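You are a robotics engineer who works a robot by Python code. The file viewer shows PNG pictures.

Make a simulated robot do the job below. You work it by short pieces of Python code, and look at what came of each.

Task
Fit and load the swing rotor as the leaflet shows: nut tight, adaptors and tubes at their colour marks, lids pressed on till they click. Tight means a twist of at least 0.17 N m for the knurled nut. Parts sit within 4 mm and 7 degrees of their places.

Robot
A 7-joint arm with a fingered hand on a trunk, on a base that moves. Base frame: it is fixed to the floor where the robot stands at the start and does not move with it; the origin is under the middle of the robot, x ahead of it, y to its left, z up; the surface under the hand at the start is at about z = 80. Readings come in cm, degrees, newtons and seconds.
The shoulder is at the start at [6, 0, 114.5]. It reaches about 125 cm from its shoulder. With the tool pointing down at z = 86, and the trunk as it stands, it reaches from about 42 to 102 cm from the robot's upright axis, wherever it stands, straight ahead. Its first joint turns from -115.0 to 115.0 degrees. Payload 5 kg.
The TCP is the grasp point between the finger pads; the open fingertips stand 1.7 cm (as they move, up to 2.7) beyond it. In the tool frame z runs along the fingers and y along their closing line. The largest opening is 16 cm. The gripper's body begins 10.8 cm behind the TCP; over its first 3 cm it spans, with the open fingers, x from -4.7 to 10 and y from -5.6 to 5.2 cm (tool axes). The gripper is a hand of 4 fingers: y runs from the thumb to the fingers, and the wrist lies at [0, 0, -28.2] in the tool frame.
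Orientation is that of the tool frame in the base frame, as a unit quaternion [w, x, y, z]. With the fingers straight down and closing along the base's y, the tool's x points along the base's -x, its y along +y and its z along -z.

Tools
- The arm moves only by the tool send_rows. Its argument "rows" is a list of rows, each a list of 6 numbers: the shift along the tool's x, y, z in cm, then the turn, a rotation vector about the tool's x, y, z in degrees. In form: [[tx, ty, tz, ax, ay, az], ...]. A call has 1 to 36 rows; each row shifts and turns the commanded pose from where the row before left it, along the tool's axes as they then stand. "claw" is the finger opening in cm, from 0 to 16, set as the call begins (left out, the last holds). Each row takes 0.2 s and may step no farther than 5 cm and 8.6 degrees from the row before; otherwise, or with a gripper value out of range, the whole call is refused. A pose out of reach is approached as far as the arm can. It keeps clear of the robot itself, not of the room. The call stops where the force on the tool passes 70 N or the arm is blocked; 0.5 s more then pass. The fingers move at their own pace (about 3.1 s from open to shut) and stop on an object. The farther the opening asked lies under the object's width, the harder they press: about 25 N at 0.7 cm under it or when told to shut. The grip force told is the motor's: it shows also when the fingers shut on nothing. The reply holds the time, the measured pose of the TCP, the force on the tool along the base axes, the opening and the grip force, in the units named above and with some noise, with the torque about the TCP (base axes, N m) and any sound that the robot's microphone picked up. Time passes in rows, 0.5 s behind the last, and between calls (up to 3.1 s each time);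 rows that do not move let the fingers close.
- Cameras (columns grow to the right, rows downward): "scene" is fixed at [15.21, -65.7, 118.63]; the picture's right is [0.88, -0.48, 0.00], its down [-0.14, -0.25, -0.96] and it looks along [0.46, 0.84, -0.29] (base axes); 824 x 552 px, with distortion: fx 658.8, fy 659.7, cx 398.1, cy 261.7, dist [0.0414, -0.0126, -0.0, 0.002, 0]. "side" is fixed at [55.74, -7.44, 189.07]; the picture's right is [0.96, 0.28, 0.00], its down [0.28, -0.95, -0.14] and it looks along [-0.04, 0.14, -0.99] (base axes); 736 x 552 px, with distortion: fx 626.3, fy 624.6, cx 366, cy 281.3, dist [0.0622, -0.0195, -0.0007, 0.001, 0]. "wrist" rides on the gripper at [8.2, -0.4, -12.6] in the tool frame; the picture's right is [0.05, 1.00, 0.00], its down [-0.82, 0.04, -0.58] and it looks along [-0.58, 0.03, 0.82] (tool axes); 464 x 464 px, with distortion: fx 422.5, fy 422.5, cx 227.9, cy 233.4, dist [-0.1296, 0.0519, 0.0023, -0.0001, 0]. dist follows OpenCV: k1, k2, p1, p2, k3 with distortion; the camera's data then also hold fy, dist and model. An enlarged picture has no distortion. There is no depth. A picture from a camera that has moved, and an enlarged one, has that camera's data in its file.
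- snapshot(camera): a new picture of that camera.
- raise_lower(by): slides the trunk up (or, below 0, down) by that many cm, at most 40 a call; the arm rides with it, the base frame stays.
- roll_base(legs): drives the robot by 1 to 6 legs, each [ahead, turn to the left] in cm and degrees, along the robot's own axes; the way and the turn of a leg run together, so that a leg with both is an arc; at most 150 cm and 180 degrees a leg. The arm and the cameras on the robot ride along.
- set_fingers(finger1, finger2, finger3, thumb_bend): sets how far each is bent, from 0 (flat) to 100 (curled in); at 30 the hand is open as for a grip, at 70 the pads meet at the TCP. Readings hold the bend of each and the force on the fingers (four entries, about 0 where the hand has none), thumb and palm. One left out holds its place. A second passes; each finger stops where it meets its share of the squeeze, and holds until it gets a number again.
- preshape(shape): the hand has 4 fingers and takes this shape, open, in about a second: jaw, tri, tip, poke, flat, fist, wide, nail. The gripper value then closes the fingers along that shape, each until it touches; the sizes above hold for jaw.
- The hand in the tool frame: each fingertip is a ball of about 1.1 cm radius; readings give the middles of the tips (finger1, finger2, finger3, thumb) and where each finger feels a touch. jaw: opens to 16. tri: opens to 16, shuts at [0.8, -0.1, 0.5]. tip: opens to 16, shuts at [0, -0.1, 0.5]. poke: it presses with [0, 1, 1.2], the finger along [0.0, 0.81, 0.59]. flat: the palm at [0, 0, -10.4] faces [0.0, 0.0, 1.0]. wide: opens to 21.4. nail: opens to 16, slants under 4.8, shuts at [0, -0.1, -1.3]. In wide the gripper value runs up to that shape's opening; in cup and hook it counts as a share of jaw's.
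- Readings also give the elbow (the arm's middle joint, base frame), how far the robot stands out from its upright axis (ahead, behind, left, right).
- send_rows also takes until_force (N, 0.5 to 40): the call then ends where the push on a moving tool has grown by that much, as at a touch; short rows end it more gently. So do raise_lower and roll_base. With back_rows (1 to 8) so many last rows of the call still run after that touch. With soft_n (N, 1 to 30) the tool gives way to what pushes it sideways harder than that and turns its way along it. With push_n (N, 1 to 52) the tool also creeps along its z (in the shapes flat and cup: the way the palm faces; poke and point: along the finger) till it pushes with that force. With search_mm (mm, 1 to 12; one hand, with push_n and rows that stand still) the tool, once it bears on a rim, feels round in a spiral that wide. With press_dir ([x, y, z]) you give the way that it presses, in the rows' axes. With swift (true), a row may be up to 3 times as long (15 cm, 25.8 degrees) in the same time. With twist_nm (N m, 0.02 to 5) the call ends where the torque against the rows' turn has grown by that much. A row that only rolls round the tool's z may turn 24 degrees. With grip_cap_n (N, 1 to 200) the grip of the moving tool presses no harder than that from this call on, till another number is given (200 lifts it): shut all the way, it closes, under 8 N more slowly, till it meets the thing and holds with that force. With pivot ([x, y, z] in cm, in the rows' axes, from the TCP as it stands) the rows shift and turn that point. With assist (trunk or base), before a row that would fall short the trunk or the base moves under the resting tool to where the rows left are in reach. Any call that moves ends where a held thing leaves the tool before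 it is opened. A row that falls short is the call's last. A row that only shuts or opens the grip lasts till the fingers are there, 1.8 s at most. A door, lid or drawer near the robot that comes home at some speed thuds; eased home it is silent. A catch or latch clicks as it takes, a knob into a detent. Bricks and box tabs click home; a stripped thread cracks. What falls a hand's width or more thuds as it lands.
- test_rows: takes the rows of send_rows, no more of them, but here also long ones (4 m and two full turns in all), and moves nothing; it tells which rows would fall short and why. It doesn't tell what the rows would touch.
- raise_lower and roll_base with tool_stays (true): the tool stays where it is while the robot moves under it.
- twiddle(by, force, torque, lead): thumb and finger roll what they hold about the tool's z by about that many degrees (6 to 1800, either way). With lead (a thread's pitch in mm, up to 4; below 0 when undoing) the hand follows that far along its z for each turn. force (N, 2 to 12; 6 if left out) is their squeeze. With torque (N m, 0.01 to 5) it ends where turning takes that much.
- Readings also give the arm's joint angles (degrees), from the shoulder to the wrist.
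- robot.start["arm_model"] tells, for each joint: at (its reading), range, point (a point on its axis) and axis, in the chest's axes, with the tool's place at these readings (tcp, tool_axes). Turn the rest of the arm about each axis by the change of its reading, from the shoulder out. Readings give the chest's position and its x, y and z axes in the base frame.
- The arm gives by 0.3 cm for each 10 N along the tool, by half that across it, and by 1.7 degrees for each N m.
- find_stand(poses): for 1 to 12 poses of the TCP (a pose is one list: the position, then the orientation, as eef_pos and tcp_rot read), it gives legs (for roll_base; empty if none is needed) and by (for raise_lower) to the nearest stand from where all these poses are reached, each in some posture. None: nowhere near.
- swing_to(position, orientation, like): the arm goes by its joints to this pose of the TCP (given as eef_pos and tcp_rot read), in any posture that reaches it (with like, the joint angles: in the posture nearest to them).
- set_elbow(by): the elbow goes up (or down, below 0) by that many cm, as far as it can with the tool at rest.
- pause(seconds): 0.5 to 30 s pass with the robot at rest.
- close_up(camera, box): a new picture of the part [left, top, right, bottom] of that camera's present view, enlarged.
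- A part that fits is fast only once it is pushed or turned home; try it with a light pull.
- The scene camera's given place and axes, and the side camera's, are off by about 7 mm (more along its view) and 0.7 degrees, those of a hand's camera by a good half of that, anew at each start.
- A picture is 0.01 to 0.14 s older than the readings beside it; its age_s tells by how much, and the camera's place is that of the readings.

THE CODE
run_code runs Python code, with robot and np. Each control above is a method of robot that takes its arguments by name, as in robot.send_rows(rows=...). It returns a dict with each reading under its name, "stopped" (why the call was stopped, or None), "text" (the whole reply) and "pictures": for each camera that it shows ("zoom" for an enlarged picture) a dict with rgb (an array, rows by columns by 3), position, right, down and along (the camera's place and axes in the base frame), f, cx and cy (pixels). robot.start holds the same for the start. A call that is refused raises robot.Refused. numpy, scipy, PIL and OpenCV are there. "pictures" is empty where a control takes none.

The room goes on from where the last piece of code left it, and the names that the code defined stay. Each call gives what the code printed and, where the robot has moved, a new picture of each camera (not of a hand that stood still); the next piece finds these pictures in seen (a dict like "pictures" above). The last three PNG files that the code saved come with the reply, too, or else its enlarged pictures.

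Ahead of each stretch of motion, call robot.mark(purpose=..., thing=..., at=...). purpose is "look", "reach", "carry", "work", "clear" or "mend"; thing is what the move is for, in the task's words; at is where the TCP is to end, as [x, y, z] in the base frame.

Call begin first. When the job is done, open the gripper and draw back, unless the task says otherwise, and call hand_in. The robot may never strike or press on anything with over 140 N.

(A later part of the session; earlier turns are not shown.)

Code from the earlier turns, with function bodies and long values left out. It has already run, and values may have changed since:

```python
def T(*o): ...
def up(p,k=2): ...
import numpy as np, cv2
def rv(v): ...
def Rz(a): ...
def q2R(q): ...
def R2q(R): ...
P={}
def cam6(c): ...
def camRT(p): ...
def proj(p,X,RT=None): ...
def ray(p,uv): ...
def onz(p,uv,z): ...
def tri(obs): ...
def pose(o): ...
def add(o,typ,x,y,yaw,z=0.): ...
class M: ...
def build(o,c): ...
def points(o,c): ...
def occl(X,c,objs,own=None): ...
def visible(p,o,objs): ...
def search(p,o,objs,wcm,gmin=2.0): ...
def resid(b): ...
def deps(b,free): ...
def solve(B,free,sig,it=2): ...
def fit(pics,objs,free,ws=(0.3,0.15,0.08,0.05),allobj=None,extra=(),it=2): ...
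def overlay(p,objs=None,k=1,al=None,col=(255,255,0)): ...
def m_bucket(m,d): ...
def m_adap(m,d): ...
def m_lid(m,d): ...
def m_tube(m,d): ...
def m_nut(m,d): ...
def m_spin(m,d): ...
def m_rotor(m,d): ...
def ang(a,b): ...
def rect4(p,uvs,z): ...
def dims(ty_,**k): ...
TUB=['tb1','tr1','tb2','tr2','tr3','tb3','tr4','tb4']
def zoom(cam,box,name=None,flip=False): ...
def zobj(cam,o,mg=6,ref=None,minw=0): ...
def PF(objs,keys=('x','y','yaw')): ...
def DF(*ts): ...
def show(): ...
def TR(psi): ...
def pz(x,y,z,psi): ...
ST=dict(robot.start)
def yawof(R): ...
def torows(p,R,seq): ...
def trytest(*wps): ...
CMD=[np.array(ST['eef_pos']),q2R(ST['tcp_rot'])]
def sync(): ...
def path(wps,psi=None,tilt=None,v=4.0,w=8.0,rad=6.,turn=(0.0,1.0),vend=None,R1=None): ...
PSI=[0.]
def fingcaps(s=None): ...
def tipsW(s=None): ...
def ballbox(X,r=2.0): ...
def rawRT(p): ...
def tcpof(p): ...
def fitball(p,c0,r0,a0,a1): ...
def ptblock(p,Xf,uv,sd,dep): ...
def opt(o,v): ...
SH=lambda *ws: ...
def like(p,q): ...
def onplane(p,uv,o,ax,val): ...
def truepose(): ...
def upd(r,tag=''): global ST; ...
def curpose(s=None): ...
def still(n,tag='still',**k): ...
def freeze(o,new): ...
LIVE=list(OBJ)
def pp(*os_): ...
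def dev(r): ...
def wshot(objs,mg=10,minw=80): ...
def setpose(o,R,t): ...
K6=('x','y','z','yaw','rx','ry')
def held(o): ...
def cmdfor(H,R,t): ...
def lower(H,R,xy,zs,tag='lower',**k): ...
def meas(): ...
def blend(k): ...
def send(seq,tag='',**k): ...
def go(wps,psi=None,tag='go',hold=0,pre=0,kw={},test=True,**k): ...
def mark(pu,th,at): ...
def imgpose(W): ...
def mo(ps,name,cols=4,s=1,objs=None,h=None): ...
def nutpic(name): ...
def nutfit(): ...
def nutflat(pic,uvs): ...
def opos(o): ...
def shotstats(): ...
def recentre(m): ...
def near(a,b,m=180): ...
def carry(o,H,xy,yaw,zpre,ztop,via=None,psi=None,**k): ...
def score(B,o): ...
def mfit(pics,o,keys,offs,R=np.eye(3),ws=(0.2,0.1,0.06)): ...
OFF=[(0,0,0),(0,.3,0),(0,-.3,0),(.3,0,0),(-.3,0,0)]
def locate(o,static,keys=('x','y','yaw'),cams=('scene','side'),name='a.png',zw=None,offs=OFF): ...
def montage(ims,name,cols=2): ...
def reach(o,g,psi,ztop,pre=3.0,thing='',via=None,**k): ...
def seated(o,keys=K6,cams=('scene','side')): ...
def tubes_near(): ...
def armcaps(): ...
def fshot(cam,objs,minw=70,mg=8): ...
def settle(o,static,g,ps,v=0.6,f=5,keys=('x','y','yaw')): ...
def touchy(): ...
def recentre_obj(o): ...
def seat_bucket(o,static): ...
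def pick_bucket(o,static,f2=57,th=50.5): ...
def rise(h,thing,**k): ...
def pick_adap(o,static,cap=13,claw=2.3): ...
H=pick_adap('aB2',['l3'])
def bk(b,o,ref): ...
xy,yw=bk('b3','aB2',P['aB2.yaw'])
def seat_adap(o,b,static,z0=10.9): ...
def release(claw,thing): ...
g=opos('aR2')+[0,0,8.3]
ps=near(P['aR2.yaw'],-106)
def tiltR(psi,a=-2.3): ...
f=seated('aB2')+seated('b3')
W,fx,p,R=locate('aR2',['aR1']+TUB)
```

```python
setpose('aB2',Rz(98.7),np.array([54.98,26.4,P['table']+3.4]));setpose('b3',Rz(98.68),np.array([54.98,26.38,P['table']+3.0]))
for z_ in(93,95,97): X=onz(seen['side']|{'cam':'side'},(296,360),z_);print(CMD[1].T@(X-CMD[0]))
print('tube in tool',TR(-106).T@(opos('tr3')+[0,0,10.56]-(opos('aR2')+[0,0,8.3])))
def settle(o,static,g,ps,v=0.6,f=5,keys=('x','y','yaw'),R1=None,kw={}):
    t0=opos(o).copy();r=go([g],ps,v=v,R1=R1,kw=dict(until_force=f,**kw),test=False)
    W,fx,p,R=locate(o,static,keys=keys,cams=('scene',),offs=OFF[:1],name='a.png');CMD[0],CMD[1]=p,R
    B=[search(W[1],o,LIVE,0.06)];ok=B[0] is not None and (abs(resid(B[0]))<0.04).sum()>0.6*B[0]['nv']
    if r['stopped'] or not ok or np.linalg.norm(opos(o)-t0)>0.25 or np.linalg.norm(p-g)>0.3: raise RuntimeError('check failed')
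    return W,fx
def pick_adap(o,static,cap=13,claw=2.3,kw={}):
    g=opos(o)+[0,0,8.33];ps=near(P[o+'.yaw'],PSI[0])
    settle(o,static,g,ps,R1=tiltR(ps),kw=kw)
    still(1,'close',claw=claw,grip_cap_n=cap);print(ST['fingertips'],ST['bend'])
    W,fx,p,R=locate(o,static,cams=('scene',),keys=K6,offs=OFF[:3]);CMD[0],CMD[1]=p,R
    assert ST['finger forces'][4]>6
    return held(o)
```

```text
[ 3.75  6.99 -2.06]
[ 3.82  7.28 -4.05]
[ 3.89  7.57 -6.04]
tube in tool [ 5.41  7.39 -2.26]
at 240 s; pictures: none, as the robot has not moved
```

```python
H=pick_adap('aR2',['aR1']+TUB,kw=dict(claw=4.3))
xy,yw=bk('b2','aR2',P['aR2.yaw']-65)
mark('carry','red adaptor',[xy[0],xy[1],91.6])
carry('aR2',H,xy,yw,10.9,13.2,turn=(0.25,0.9),rad=4,v=3.8,w=7)
print(ST['fingertips'])
W,fx,p,R=locate('aR2',['rotor','spin','nut','b0','b1','b2','b3'],keys=K6,zw=['b2']);print(xy,yw,ST['joint angles']);CMD[0],CMD[1]=p,R
```

```text
go[7] t 241.5 pos [37.13 -9.56 88.28] psi -106.4 tilt [-0.76 -1.79] F [-1.0, 0.2, 0.2] M [0.01, -0.02, 0.02] gap 4.38 grip 0.0 ff [0.0, 0.0, 0.0, 0.0, 0.0, 0.0]  
    err [-0.06  0.03 -0.  ] [-0.06  0.42 -0.41]
   scores [77]
aR2 [37.28 -9.59  0.   73.86  0.    0.  ]
   inliers [('wrist', 68, 67), ('wrist', 68, 65), ('scene', 84, 81)] shot [ 0.09 -0.03 -0.03  0.04  0.01 -0.01]
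   tcp [37.23 -9.53 88.29] cmd err [-0.02  0.05  0.04] [-0.05  0.24 -0.28] obj in tool [-0.02 -0.22  8.37]
close t 242.7 pos [37.14 -9.56 88.27] psi -106.4 tilt [-0.75 -1.81] F [0.1, 0.1, -0.2] M [-0.01, 0.0, 0.0] gap 2.92 grip 12.3 ff [2.3, 3.8, 2.6, 0.0, 9.0, 0.0]  
   > mean force: [-0.2, 0.0, 0.01]
   > touch: [[2.53, 1.59, 0.5], [-0.08, 1.57, 0.56], [-2.63, 1.61, 0.52], [0.02, -1.4, 0.42]]
    err [-0.01 -0.03 -0.06] [0.01 0.   0.04]
[[2.97, 2.27, 0.6], [0.04, 2.49, 0.56], [-3.03, 2.44, 0.54], [-0.03, -2.5, 0.3]] [64.0, 63.0, 64.0, 63.0]
   scores [94, 76, 42]
aR2 [37.16 -9.71  0.1  73.22 -0.11  0.96]
   inliers [('wrist', 63, 61), ('wrist', 63, 62), ('scene', 70, 66)] shot [ 0.06  0.05 -0.03 -0.    0.   -0.01]
   tcp [37.19 -9.61 88.33] cmd err [-0.04 -0.06  0.06] [-0.04 -0.   -0.01] obj in tool [-0.08 -0.28  8.3 ]
go[17] t 246.4 pos [48.33 17.57 99.19] psi -170.3 tilt [-2.49 -0.99] F [0.7, 0.4, -0.9] M [-0.01, -0.02, -0.01] gap 2.86 grip 12.6 ff [2.9, 3.8, 3.3, 0.0, 9.5, 0.0]  
   > touch: [[2.49, 1.67, 0.49], [-0.04, 1.57, 0.54], [-2.62, 1.59, 0.45], [-0.08, -1.45, 0.36]]
    err [-0.05  0.23  0.07] [ 0.35 -0.3   0.63]
[[2.93, 2.19, 0.63], [0.06, 2.4, 0.59], [-2.99, 2.28, 0.59], [-0.03, -2.5, 0.3]]
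   scores [68, 47, 29, 18, 18]
aR2 [48.34 17.57 10.96  9.5   0.33 -0.11]
   inliers [('wrist', 62, 57), ('wrist', 62, 61), ('wrist', 33, 32), ('scene', 25, 16)] shot [-0.05 -0.03 -0.    0.   -0.04 -0.02]
   tcp [48.34 17.64 99.18] cmd err [-0.02  0.22  0.03] [ 0.18 -0.22  0.35] obj in tool [-0.1 -0.3  8.3]
[48.34 17.19] 8.759943500047633 [-25.7, 19.5, -6.1, 121.1, -0.8, 39.4, 101.0]
at 246 s; pictures: scene, wrist, side, a.png
```

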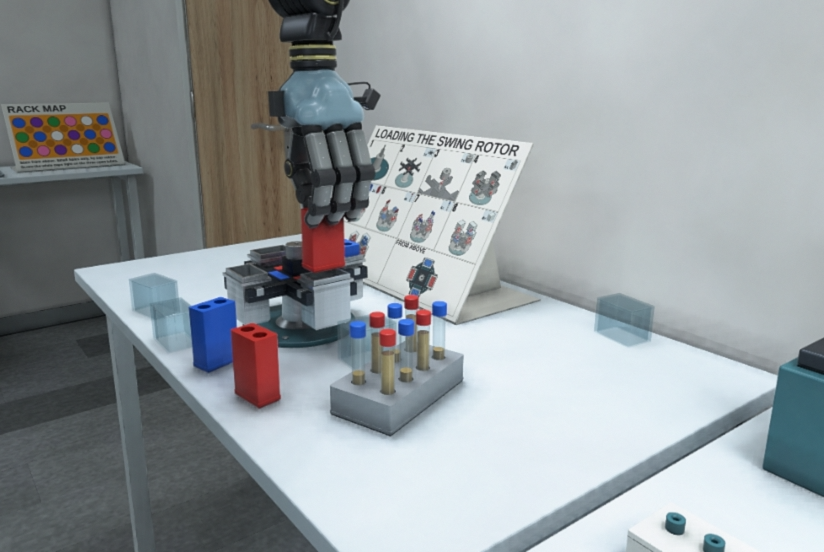

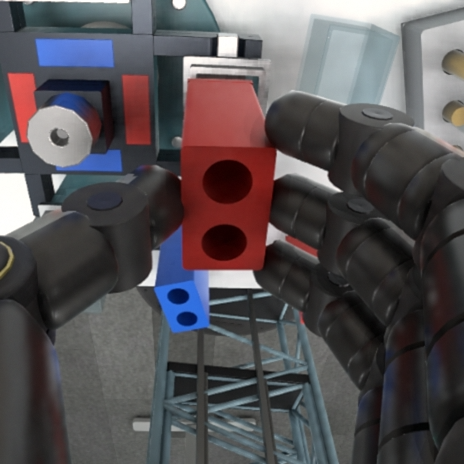

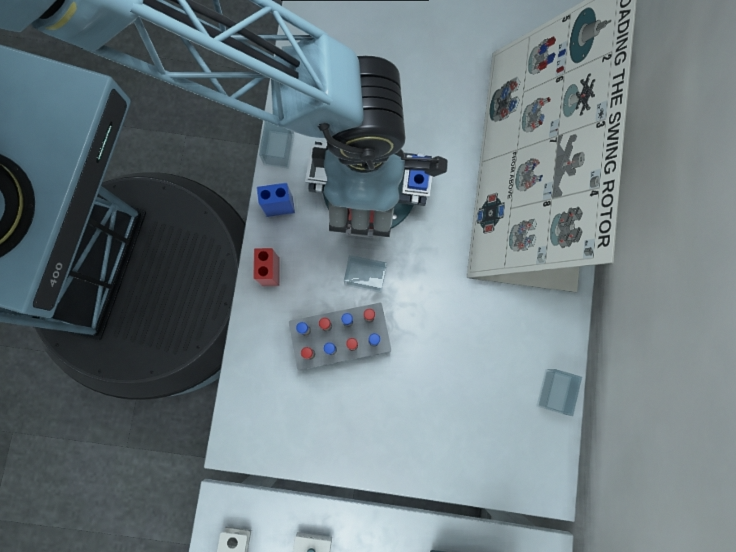

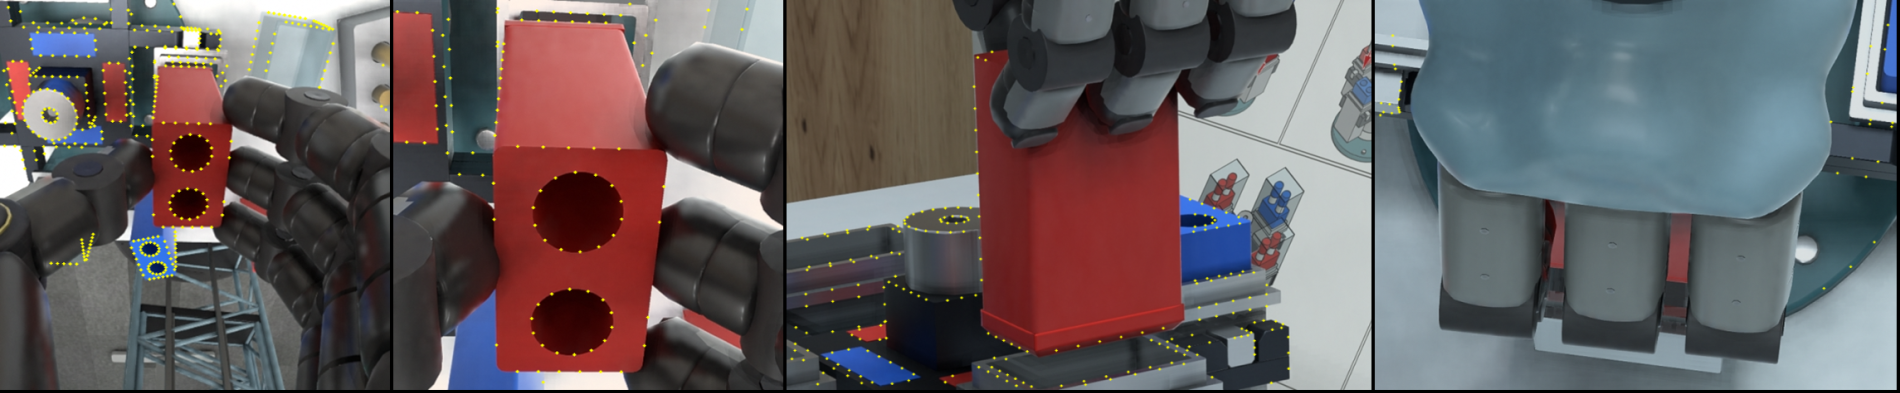

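```python
def seat_adap(o,b,static):
    H=held(o);z0=P[o+'.z']
    r=lower(H,Rz(yw),xy,[z0-0.05,z0-0.15,10.6,10.35,10.1,9.8]+list(np.arange(9.4,3.7,-0.5))+[3.6,3.4,3.25,3.1],until_force=5)
    setpose(o,CMD[1]@H[0],CMD[0]+CMD[1]@H[1]);pp(o)
    W,fx,p,R=locate(o,static,keys=K6,zw=[b],offs=[(0,0,0),(0,0,0.25),(0,0,-0.25)]);print(xy);CMD[0],CMD[1]=p,R
    return W,fx
W,fx=seat_adap('aR2','b2',['rotor','spin','nut','b0','b1','b3'])
```

```text
lower t 251.6 pos [48.29 17.15 91.57] psi -171.3 tilt [-2.9  -0.61] F [0.2, -0.6, 2.0] M [-0.03, 0.03, 0.02] gap 2.84 grip 13.0 ff [3.6, 3.9, 3.6, 0.1, 10.1, 0.0] STOP: stopped in row 22: the force on the tool changed by as much as was asked; the commanded pose now lies on the row's line, as far along as the tool got
   > touch: [[2.49, 1.61, 0.6], [0.06, 1.57, 0.58], [-2.67, 1.6, 0.61], [-0.05, -1.49, 0.46]]
   > stopped in row 22: the force on the tool changed by as much as was asked; the commanded pose now lies on the row's line, as far along as the tool got
aR2 [48.34 17.19  3.35  8.76 -0.   -0.  ]
   scores [49, 49, 48]
aR2 [48.41 17.12  3.42  8.6  -0.33 -0.39]
   inliers [('wrist', 47, 47), ('wrist', 47, 47), ('wrist', 40, 40), ('scene', 4, 4)] shot [-0.09 -0.05 -0.05  0.03 -0.05 -0.03]
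   tcp [48.35 17.27 91.57] cmd err [-0.01 -0.03  0.  ] [-0.05  0.19 -0.3 ] obj in tool [ 0.01 -0.26  8.23]
[48.34 17.19]
at 252 s; pictures: scene, wrist, side, a.png
```

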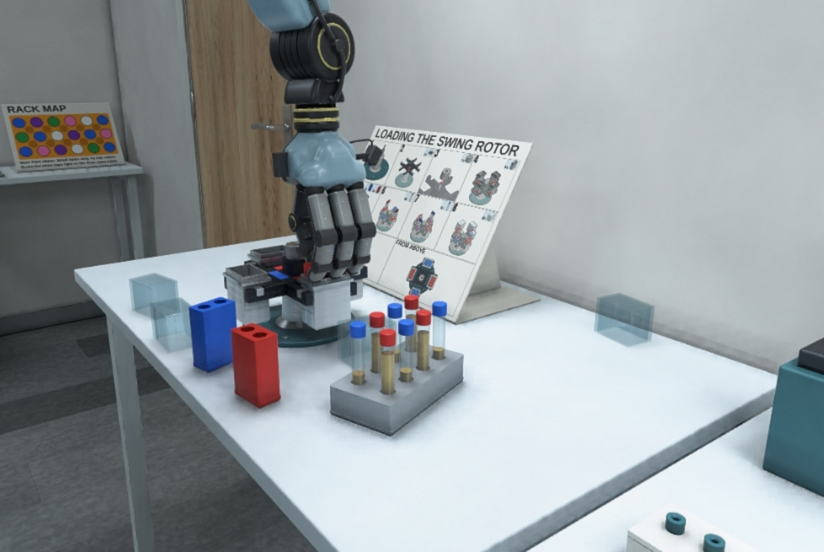

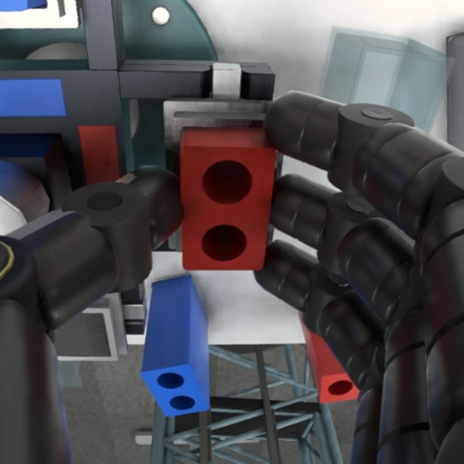

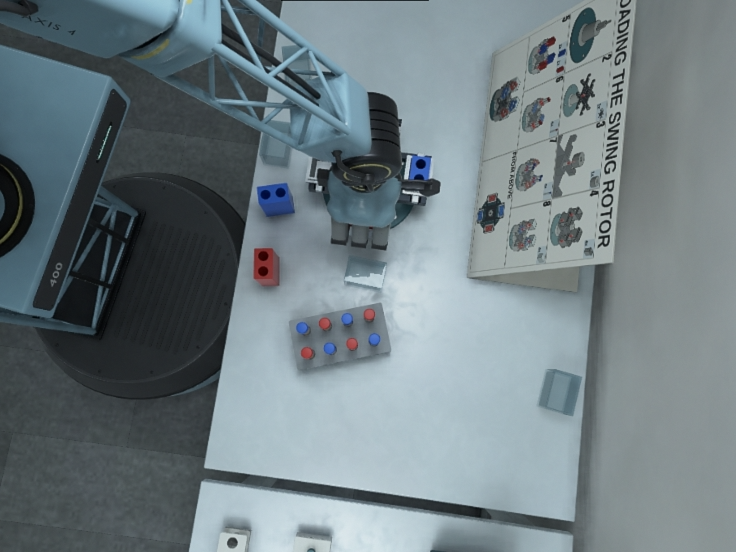

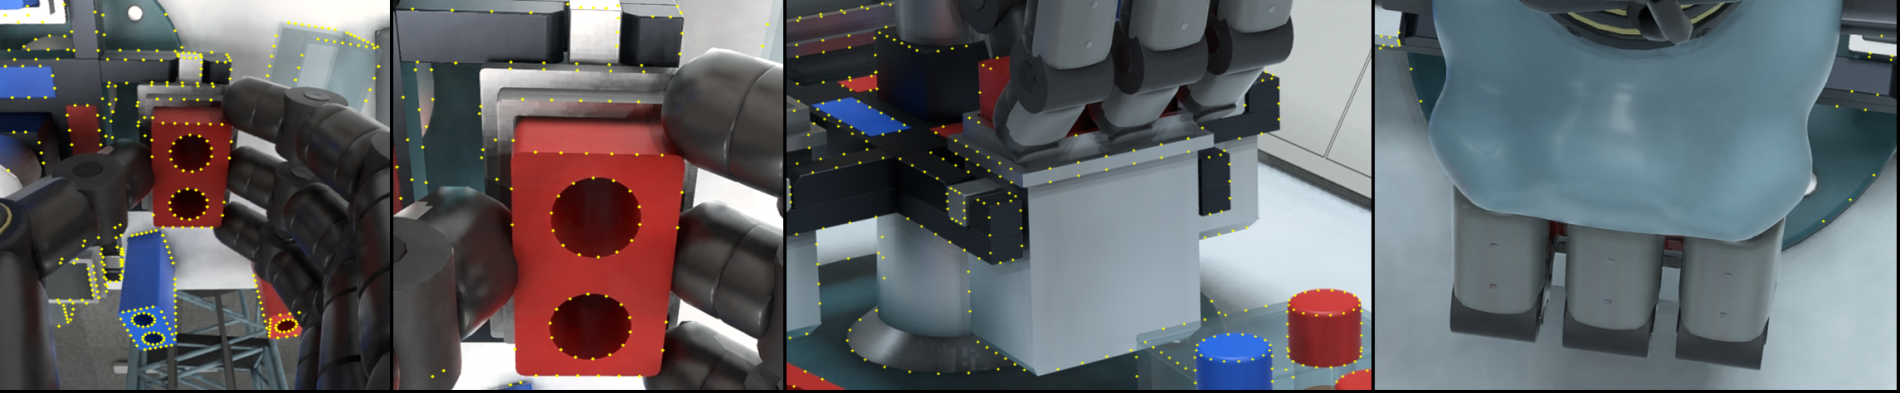

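```python
release(4.2,'red adaptor')
setpose('aR2',Rz(8.7),np.array([48.36,17.17,P['table']+3.4]))
g=opos('aB1')+[0,0,8.33];ps=near(P['aB1.yaw'],-156)
reach('aB1',g,ps,97,2.4,'blue adaptor',v=3.6,rad=4,R1=tiltR(ps),kw=dict(claw=4.7));print(ST['fingertips'])
W,fx,p,R=locate('aB1',['aR1','l2','b1','rotor']);CMD[0],CMD[1]=p,R
H=pick_adap('aB1',['aR1','l2','b1','rotor'])
xy,yw=bk('b1','aB1',P['aB1.yaw']+74)
mark('carry','blue adaptor',[xy[0],xy[1],91.6])
carry('aB1',H,xy,yw,10.9,12.6,turn=(0.3,0.92),rad=2.5,v=3.5,w=7)
print(ST['fingertips'])
W,fx,p,R=locate('aB1',['rotor','spin','nut','b0','b1','b2','b3'],keys=K6,zw=['b1']);print(xy,yw,ST['joint angles']);CMD[0],CMD[1]=p,R
```

```text
open t 253.0 pos [48.35 17.22 91.47] psi -171.3 tilt [-2.89 -0.72] F [-0.1, -0.3, -0.8] M [0.0, 0.04, 0.0] gap 4.3 grip 0.1 ff [0.0, 0.0, 0.1, 0.0, 0.0, 0.1]  
   > mean force: [0.0, -0.05, 1.23]
    err [ 0.07 -0.04 -0.1 ] [-0.02 -0.    0.03]
go[11] t 255.6 pos [32.65 16.98 90.69] psi -156.0 tilt [-2.03 -1.17] F [-1.7, -0.3, -0.6] M [0.02, 0.01, -0.03] gap 4.79 grip 0.1 ff [0.0, 0.1, 0.0, 0.0, 0.0, 0.1]  
    err [-0.04 -0.14  0.01] [ 0.09 -0.21 -0.07]
[[2.93, 3.34, 0.56], [-0.05, 3.43, 0.55], [-3.04, 3.37, 0.61], [-0.03, -3.53, 0.39]]
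   scores [78, 77, 38, 28, 28]
aB1 [32.72 17.09  0.   24.06  0.    0.  ]
   inliers [('wrist', 68, 58), ('wrist', 68, 65), ('scene', 28, 25)] shot [-0.08 -0.06 -0.01  0.03 -0.03 -0.02]
   tcp [32.66 17.09 90.66] cmd err [-0.05  0.02  0.01] [ 0.08 -0.16 -0.04] obj in tool [-0.   -0.4  10.74]
go[7] t 257.3 pos [32.69 17.1  88.21] psi -156.0 tilt [-2.55 -0.72] F [1.0, -0.2, 0.3] M [0.03, 0.01, -0.01] gap 4.79 grip 0.1 ff [0.1, 0.1, 0.1, 0.1, 0.2, 0.1]  
    err [ 0.01 -0.04  0.03] [-0.37  0.14 -0.06]
   scores [90]
aB1 [32.72 17.11  0.   24.08  0.    0.  ]
   inliers [('wrist', 68, 61), ('wrist', 68, 66), ('scene', 37, 35)] shot [ 0.05 -0.03 -0.02  0.03  0.   -0.  ]
   tcp [32.75 17.07 88.2 ] cmd err [ 0.02  0.   -0.06] [-0.28  0.12 -0.04] obj in tool [ 0.04 -0.42  8.27]
close t 259.0 pos [32.71 17.1  88.19] psi -156.0 tilt [-2.54 -0.75] F [0.6, 0.2, -0.1] M [-0.03, 0.0, 0.02] gap 2.7 grip 13.1 ff [2.3, 5.0, 3.0, 0.0, 10.5, 0.1]  
   > mean force: [-0.03, -0.03, -0.09]
   > touch: [[2.49, 1.49, 0.59], [0.04, 1.67, 0.6], [-2.56, 1.54, 0.48], [-0.05, -1.48, 0.42]]
    err [-0.   -0.03  0.06] [ 0.07 -0.05  0.02]
[[3.02, 2.33, 0.61], [0.02, 2.38, 0.6], [-2.99, 2.31, 0.58], [0.02, -2.48, 0.38]] [64.0, 63.0, 64.0, 63.0]
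   scores [80, 79, 26]
aB1 [32.7  17.08  0.06 23.69  0.75  0.63]
   inliers [('wrist', 62, 59), ('wrist', 62, 61), ('scene', 27, 24)] shot [ 0.05 -0.03 -0.02  0.01  0.    0.  ]
   tcp [32.77 17.07 88.2 ] cmd err [ 0.02  0.01 -0.03] [-0.03  0.01  0.01] obj in tool [-0.01 -0.4   8.21]
go[17] t 262.7 pos [38.98 23.68 99.03] psi -81.0 tilt [ 1.13 -3.55] F [0.1, 0.1, -0.7] M [0.01, -0.03, 0.04] gap 2.65 grip 13.0 ff [2.4, 5.0, 3.0, 0.0, 10.5, 0.1]  
   > touch: [[2.58, 1.58, 0.46], [0.06, 1.51, 0.51], [-2.64, 1.5, 0.58], [0.02, -1.54, 0.44]]
    err [-0.02 -0.1   0.01] [0.65 0.06 0.15]
[[3.02, 2.33, 0.61], [0.07, 2.46, 0.75], [-2.99, 2.31, 0.58], [0.02, -2.48, 0.38]]
   scores [130, 92, 65, 36, 31]
aB1 [39.08 23.79 10.85 98.74  0.77  0.36]
   inliers [('wrist', 63, 61), ('wrist', 63, 63), ('wrist', 31, 30), ('scene', 59, 54), ('side', 29, 29)] shot [ 0.05 -0.    0.03 -0.02  0.01 -0.01]
   tcp [39.04 23.68 99.02] cmd err [-0.01 -0.09 -0.03] [ 0.35 -0.04  0.12] obj in tool [ 0.03 -0.47  8.24]
[39.16 23.81] 98.58432330381618 [-24.5, 13.1, 6.5, 131.6, -4.5, 31.9, 25.5]
at 263 s; pictures: scene, wrist, side, a.png
```

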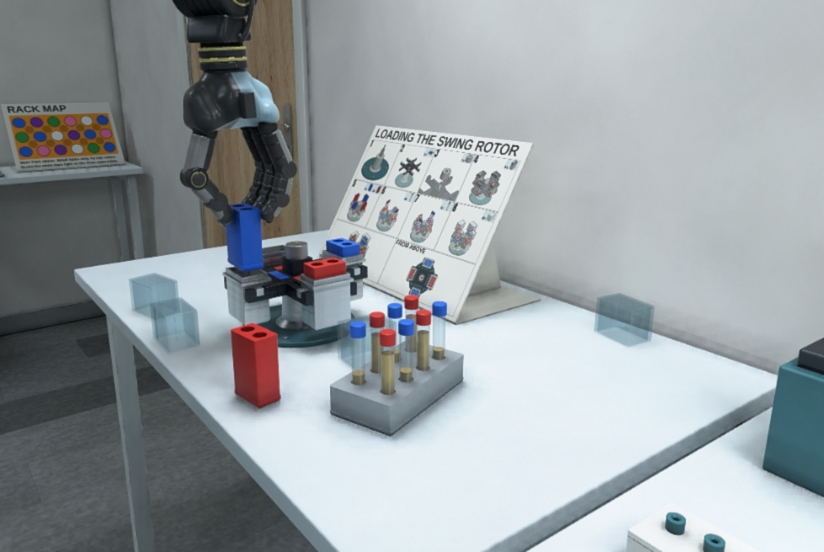

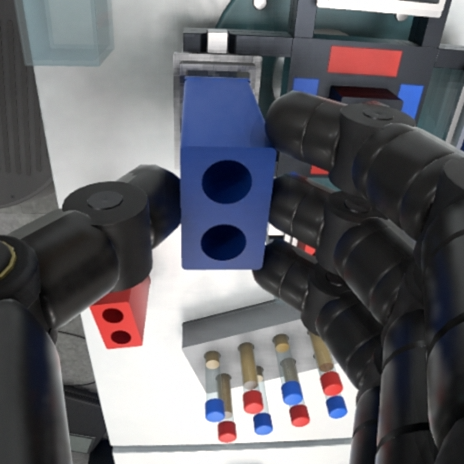

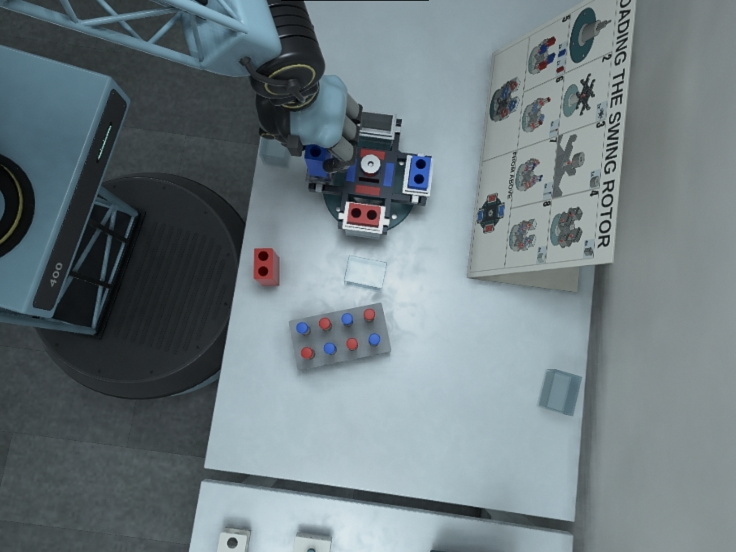

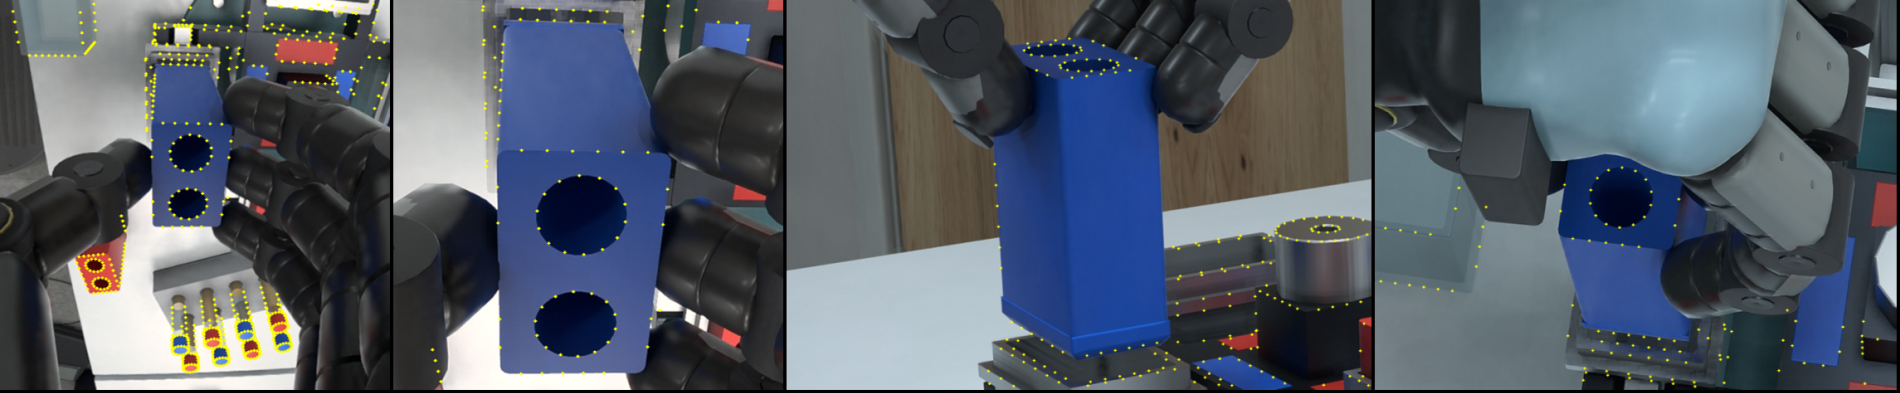

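```python
W,fx=seat_adap('aB1','b1',['rotor','spin','nut','b0','b2','b3','aR1'])
z=zoom('scene',[215,215,335,300],'b.png')
```

```text
lower t 267.9 pos [39.05 23.89 91.59] psi -81.0 tilt [ 0.11 -3.86] F [-0.2, 0.7, 0.5] M [0.0, 0.0, -0.03] gap 2.66 grip 12.8 ff [2.5, 5.9, 3.1, 0.0, 11.4, 0.1] STOP: stopped in row 22: the force on the tool changed by as much as was asked; the commanded pose now lies on the row's line, as far along as the tool got
   > touch: [[2.5, 1.58, 0.55], [0.06, 1.56, 0.56], [-2.51, 1.52, 0.6], [0.02, -1.56, 0.57]]
   > stopped in row 22: the force on the tool changed by as much as was asked; the commanded pose now lies on the row's line, as far along as the tool got
aB1 [39.16 23.81  3.42 98.58 -0.    0.  ]
   scores [101, 53, 51]
aB1 [39.22 23.78  3.41 98.54 -0.02 -0.29]
   inliers [('wrist', 48, 44), ('wrist', 48, 44), ('wrist', 43, 40), ('scene', 42, 42), ('side', 23, 23)] shot [ 0.02  0.06  0.07 -0.06  0.03 -0.04]
   tcp [39.1  23.79 91.58] cmd err [ 0.03 -0.01 -0.01] [-0.29  0.03  0.09] obj in tool [ 0.05 -0.44  8.24]
[39.16 23.81]
at 268 s; pictures: scene, wrist, side, a.png, b.png
```

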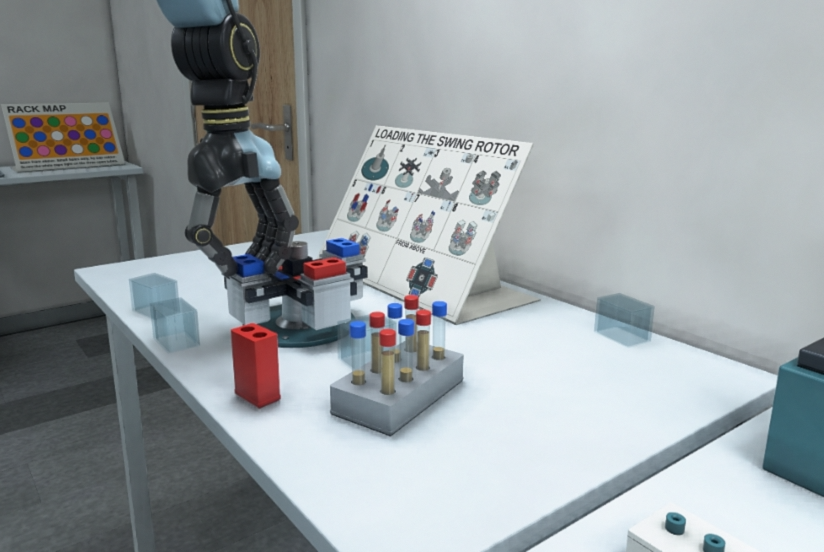

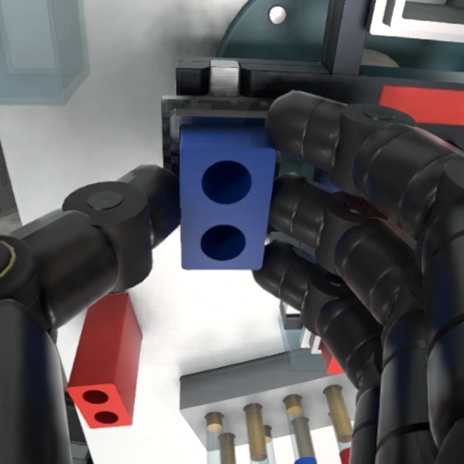

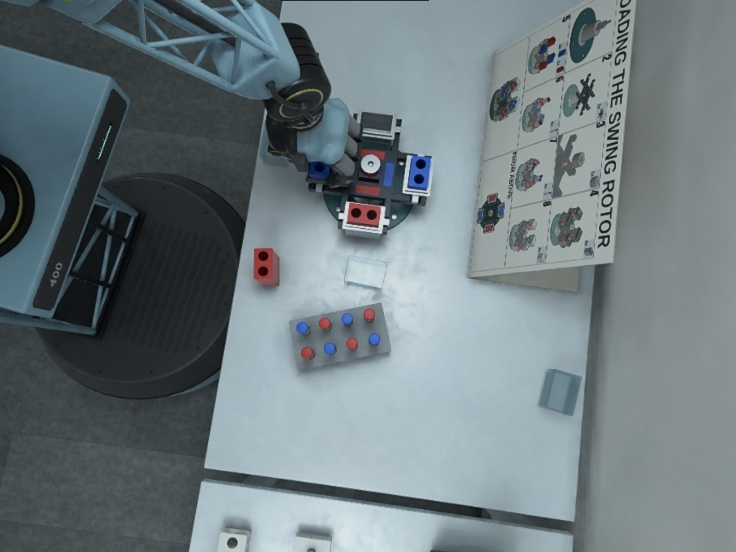

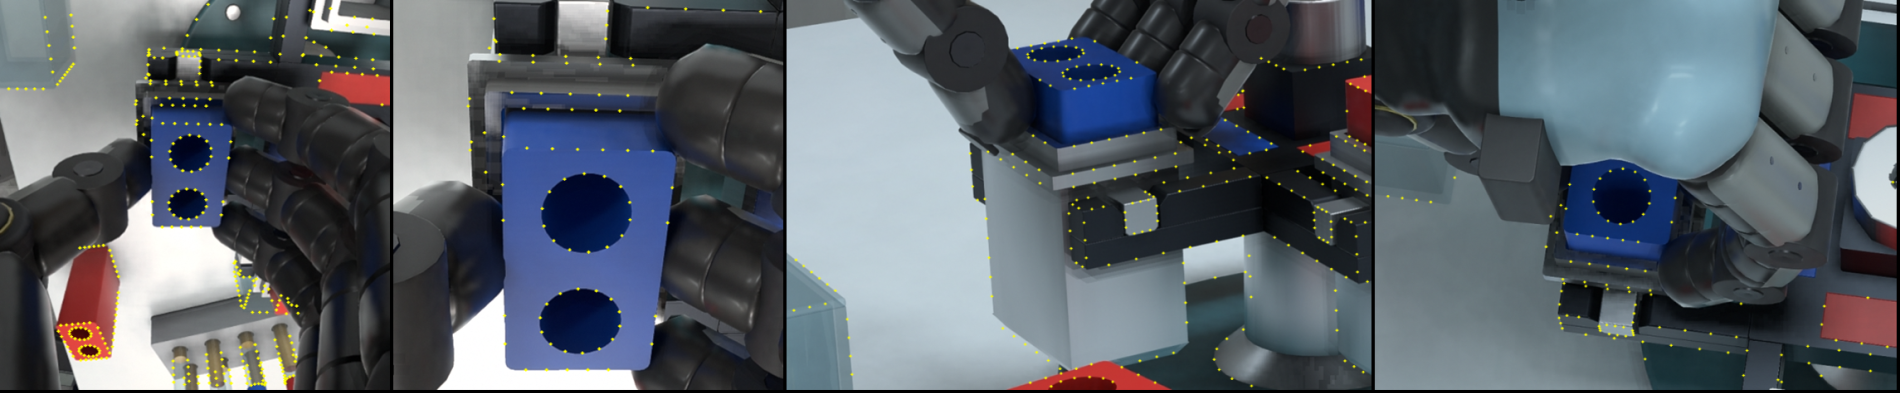

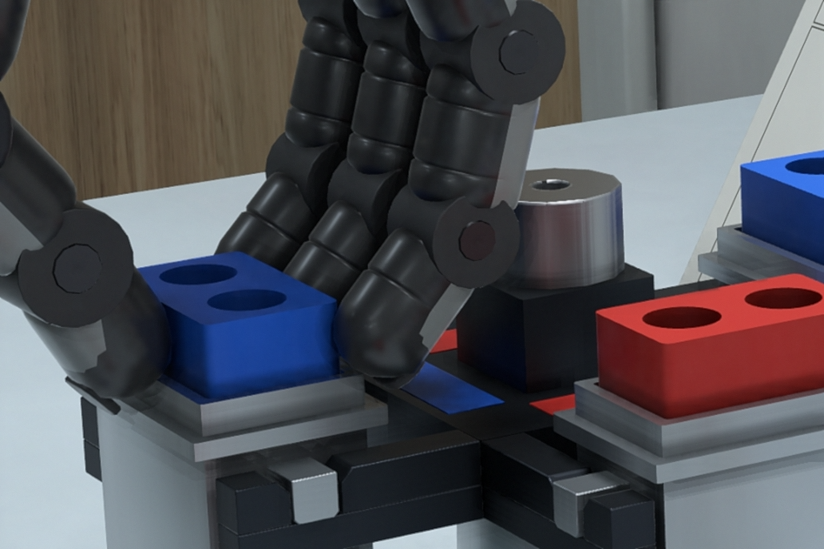

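```python
release(4.0,'blue adaptor')
setpose('aB1',Rz(98.55),np.array([39.2,23.79,P['table']+3.4]))
g=opos('aR1')+[0,0,8.33];ps=near(P['aR1.yaw'],-75)
reach('aR1',g,ps,97,2.4,'red adaptor',v=3.6,rad=3.5,R1=tiltR(ps));print(ST['fingertips'])
W,fx,p,R=locate('aR1',TUB+['l0']);CMD[0],CMD[1]=p,R
H=pick_adap('aR1',TUB+['l0'],kw=dict(claw=4.5))
xy,yw=bk('b0','aR1',P['aR1.yaw']+81)
mark('carry','red adaptor',[xy[0],xy[1],91.6])
carry('aR1',H,xy,yw,10.9,14.3,turn=(0.22,0.9),rad=4,v=3.8,w=7)
print(ST['fingertips'])
W,fx,p,R=locate('aR1',['rotor','spin','nut','b0','b1','b2','b3','aB2'],keys=K6,zw=['b0']);print(xy,yw,ST['joint angles']);CMD[0],CMD[1]=p,R
```

```text
open t 269.1 pos [39.05 23.89 91.56] psi -81.0 tilt [ 0.09 -3.88] F [-0.2, 0.6, -0.5] M [0.02, -0.01, 0.0] gap 3.93 grip 0.1 ff [0.0, 0.0, 0.0, 0.1, 0.0, 0.0]  
   > mean force: [-0.1, 0.09, 0.67]
    err [ 0.03  0.04 -0.01] [ 0.03  0.03 -0.03]
go[11] t 271.4 pos [34.66  5.57 90.56] psi -73.4 tilt [ 0.72 -2.22] F [-0.1, -0.5, 0.2] M [0.01, 0.01, -0.04] gap 4.02 grip 0.0 ff [0.0, 0.0, 0.0, 0.0, 0.1, 0.0]  
    err [ 0.01  0.07 -0.03] [ 0.01  0.07 -0.31]
[[2.96, 3.02, 0.6], [-0.05, 3.15, 0.65], [-3.01, 2.93, 0.61], [-0.06, -3.26, 0.4]]
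   scores [124, 123, 66, 45, 42]
aR1 [ 34.7    5.47   0.   -73.14   0.     0.  ]
   inliers [('wrist', 68, 64), ('wrist', 68, 66), ('scene', 66, 66), ('side', 7, 7)] shot [-0.02  0.07 -0.03  0.   -0.02  0.01]
   tcp [34.65  5.53 90.63] cmd err [-0.06  0.04 -0.01] [ 0.05 -0.04 -0.18] obj in tool [-0.09 -0.4  10.7 ]
go[7] t 273.2 pos [34.62  5.41 88.27] psi -73.0 tilt [ 0.57 -2.26] F [0.4, 0.4, 0.4] M [-0.02, 0.01, -0.04] gap 4.34 grip 0.1 ff [0.0, 0.0, 0.0, 0.1, 0.1, 0.0]  
    err [-0.04 -0.07  0.07] [-0.1  -0.07  0.17]
   scores [92]
aR1 [ 34.7    5.47   0.   -73.17   0.     0.  ]
   inliers [('wrist', 68, 65), ('wrist', 68, 67), ('scene', 69, 68)] shot [ 0.03 -0.01  0.08  0.07 -0.01 -0.02]
   tcp [34.65  5.39 88.19] cmd err [-0.03 -0.04 -0.08] [-0.01  0.02  0.06] obj in tool [ 0.07 -0.27  8.27]
close t 274.5 pos [34.62  5.42 88.27] psi -73.0 tilt [ 0.56 -2.29] F [0.0, 0.3, 0.1] M [0.0, 0.0, 0.02] gap 2.72 grip 12.9 ff [3.1, 4.5, 2.6, 0.0, 10.4, 0.0]  
   > mean force: [-0.04, -0.12, 0.0]
   > touch: [[2.6, 1.67, 0.46], [0.05, 1.51, 0.64], [-2.47, 1.59, 0.5], [0.0, -1.51, 0.41]]
    err [0.   0.01 0.11] [-0.05 -0.08  0.04]
[[2.97, 2.29, 0.6], [0.02, 2.52, 0.57], [-3.03, 2.31, 0.64], [0.03, -2.5, 0.37]] [64.0, 63.0, 64.0, 63.0]
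   scores [94, 69, 42]
aR1 [ 34.77   5.51   0.03 -72.28   0.1   -0.03]
   inliers [('wrist', 62, 61), ('wrist', 62, 61), ('scene', 59, 58)] shot [ 0.02 -0.02  0.08  0.04 -0.02  0.01]
   tcp [34.64  5.41 88.18] cmd err [-0.01  0.01 -0.05] [-0.01 -0.03 -0.04] obj in tool [ 0.07 -0.19  8.23]
go[19] t 278.5 pos [45.91 32.8  99.02] psi 7.7 tilt [2.57 0.41] F [-0.5, 0.4, -2.2] M [0.01, -0.06, -0.02] gap 2.71 grip 13.2 ff [3.1, 4.6, 3.6, 0.0, 10.8, 0.1]  
   > touch: [[2.58, 1.63, 0.61], [0.04, 1.61, 0.63], [-2.57, 1.65, 0.48], [0.0, -1.45, 0.4]]
    err [ 0.06  0.03 -0.03] [ 0.24  0.21 -0.15]
[[2.97, 2.29, 0.6], [0.02, 2.38, 0.59], [-3.03, 2.31, 0.64], [0.03, -2.5, 0.37]]
   scores [97, 50, 47, 37, 30]
aR1 [45.89 32.9  10.91  8.32 -0.48  0.13]
   inliers [('wrist', 62, 60), ('wrist', 62, 61), ('wrist', 31, 31), ('scene', 42, 32), ('side', 20, 12)] shot [ 0.02  0.07  0.02 -0.    0.01 -0.05]
   tcp [45.97 32.84 99.05] cmd err [0.04 0.02 0.01] [ 0.16  0.18 -0.03] obj in tool [ 0.07 -0.3   8.22]
[45.84 32.94] 8.613423381940766 [-15.6, 24.6, 21.3, 115.1, -9.8, 41.1, -55.3]
at 279 s; pictures: scene, wrist, side, a.png
```

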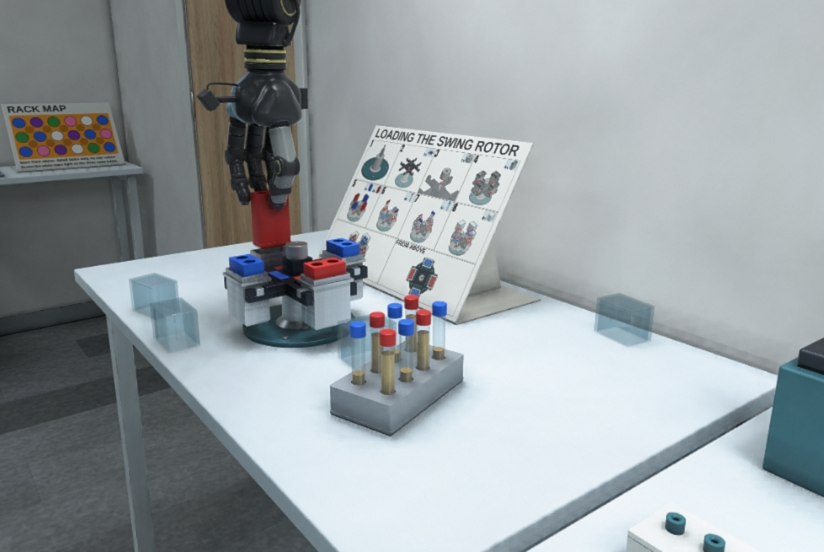

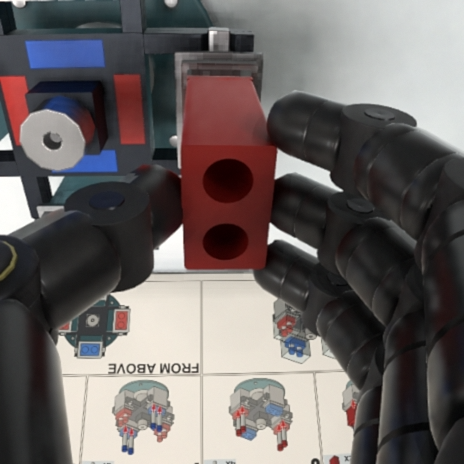

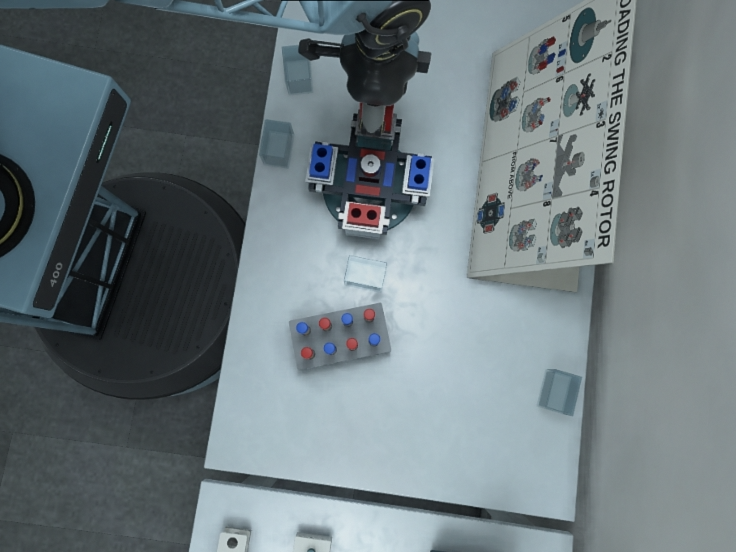

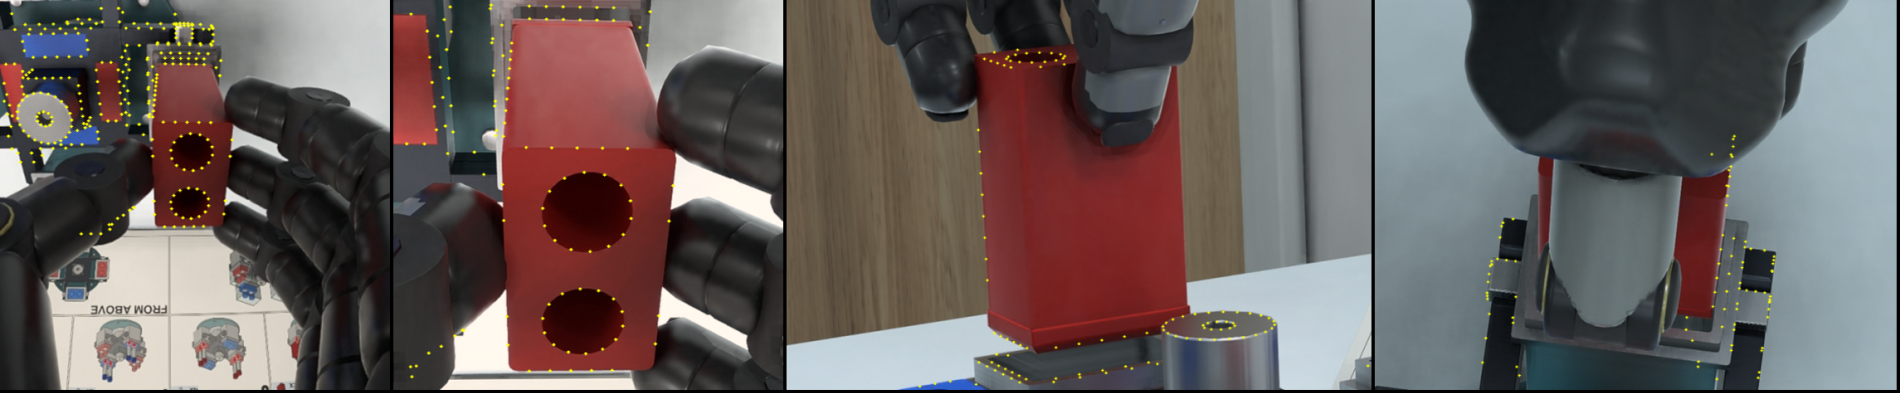

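```python
W,fx=seat_adap('aR1','b0',['rotor','spin','nut','b1','b2','b3','aB2'])
```

```text
lower t 283.6 pos [45.99 32.75 91.57] psi 8.2 tilt [2.98 0.15] F [0.4, -0.1, -0.5] M [0.0, 0.02, 0.0] gap 2.7 grip 12.8 ff [4.2, 4.7, 4.3, 0.0, 11.8, 0.0] STOP: stopped in row 22: the force on the tool changed by as much as was asked; the commanded pose now lies on the row's line, as far along as the tool got
   > touch: [[2.69, 1.74, 0.69], [0.0, 1.64, 0.6], [-2.5, 1.67, 0.63], [0.01, -1.46, 0.43]]
   > stopped in row 22: the force on the tool changed by as much as was asked; the commanded pose now lies on the row's line, as far along as the tool got
aR1 [45.84 32.94  3.42  8.61  0.    0.  ]
   scores [62, 50, 10]
aR1 [46.   32.92  3.44  8.79 -0.15 -0.01]
   inliers [('wrist', 47, 46), ('wrist', 47, 47), ('wrist', 40, 40), ('scene', 22, 20)] shot [ 0.03  0.06  0.07 -0.02  0.    0.  ]
   tcp [46.08 32.8  91.55] cmd err [ 0.17 -0.   -0.01] [-0.05 -0.15  0.16] obj in tool [ 0.11 -0.3   8.19]
[45.84 32.94]
at 284 s; pictures: scene, wrist, side, a.png
```

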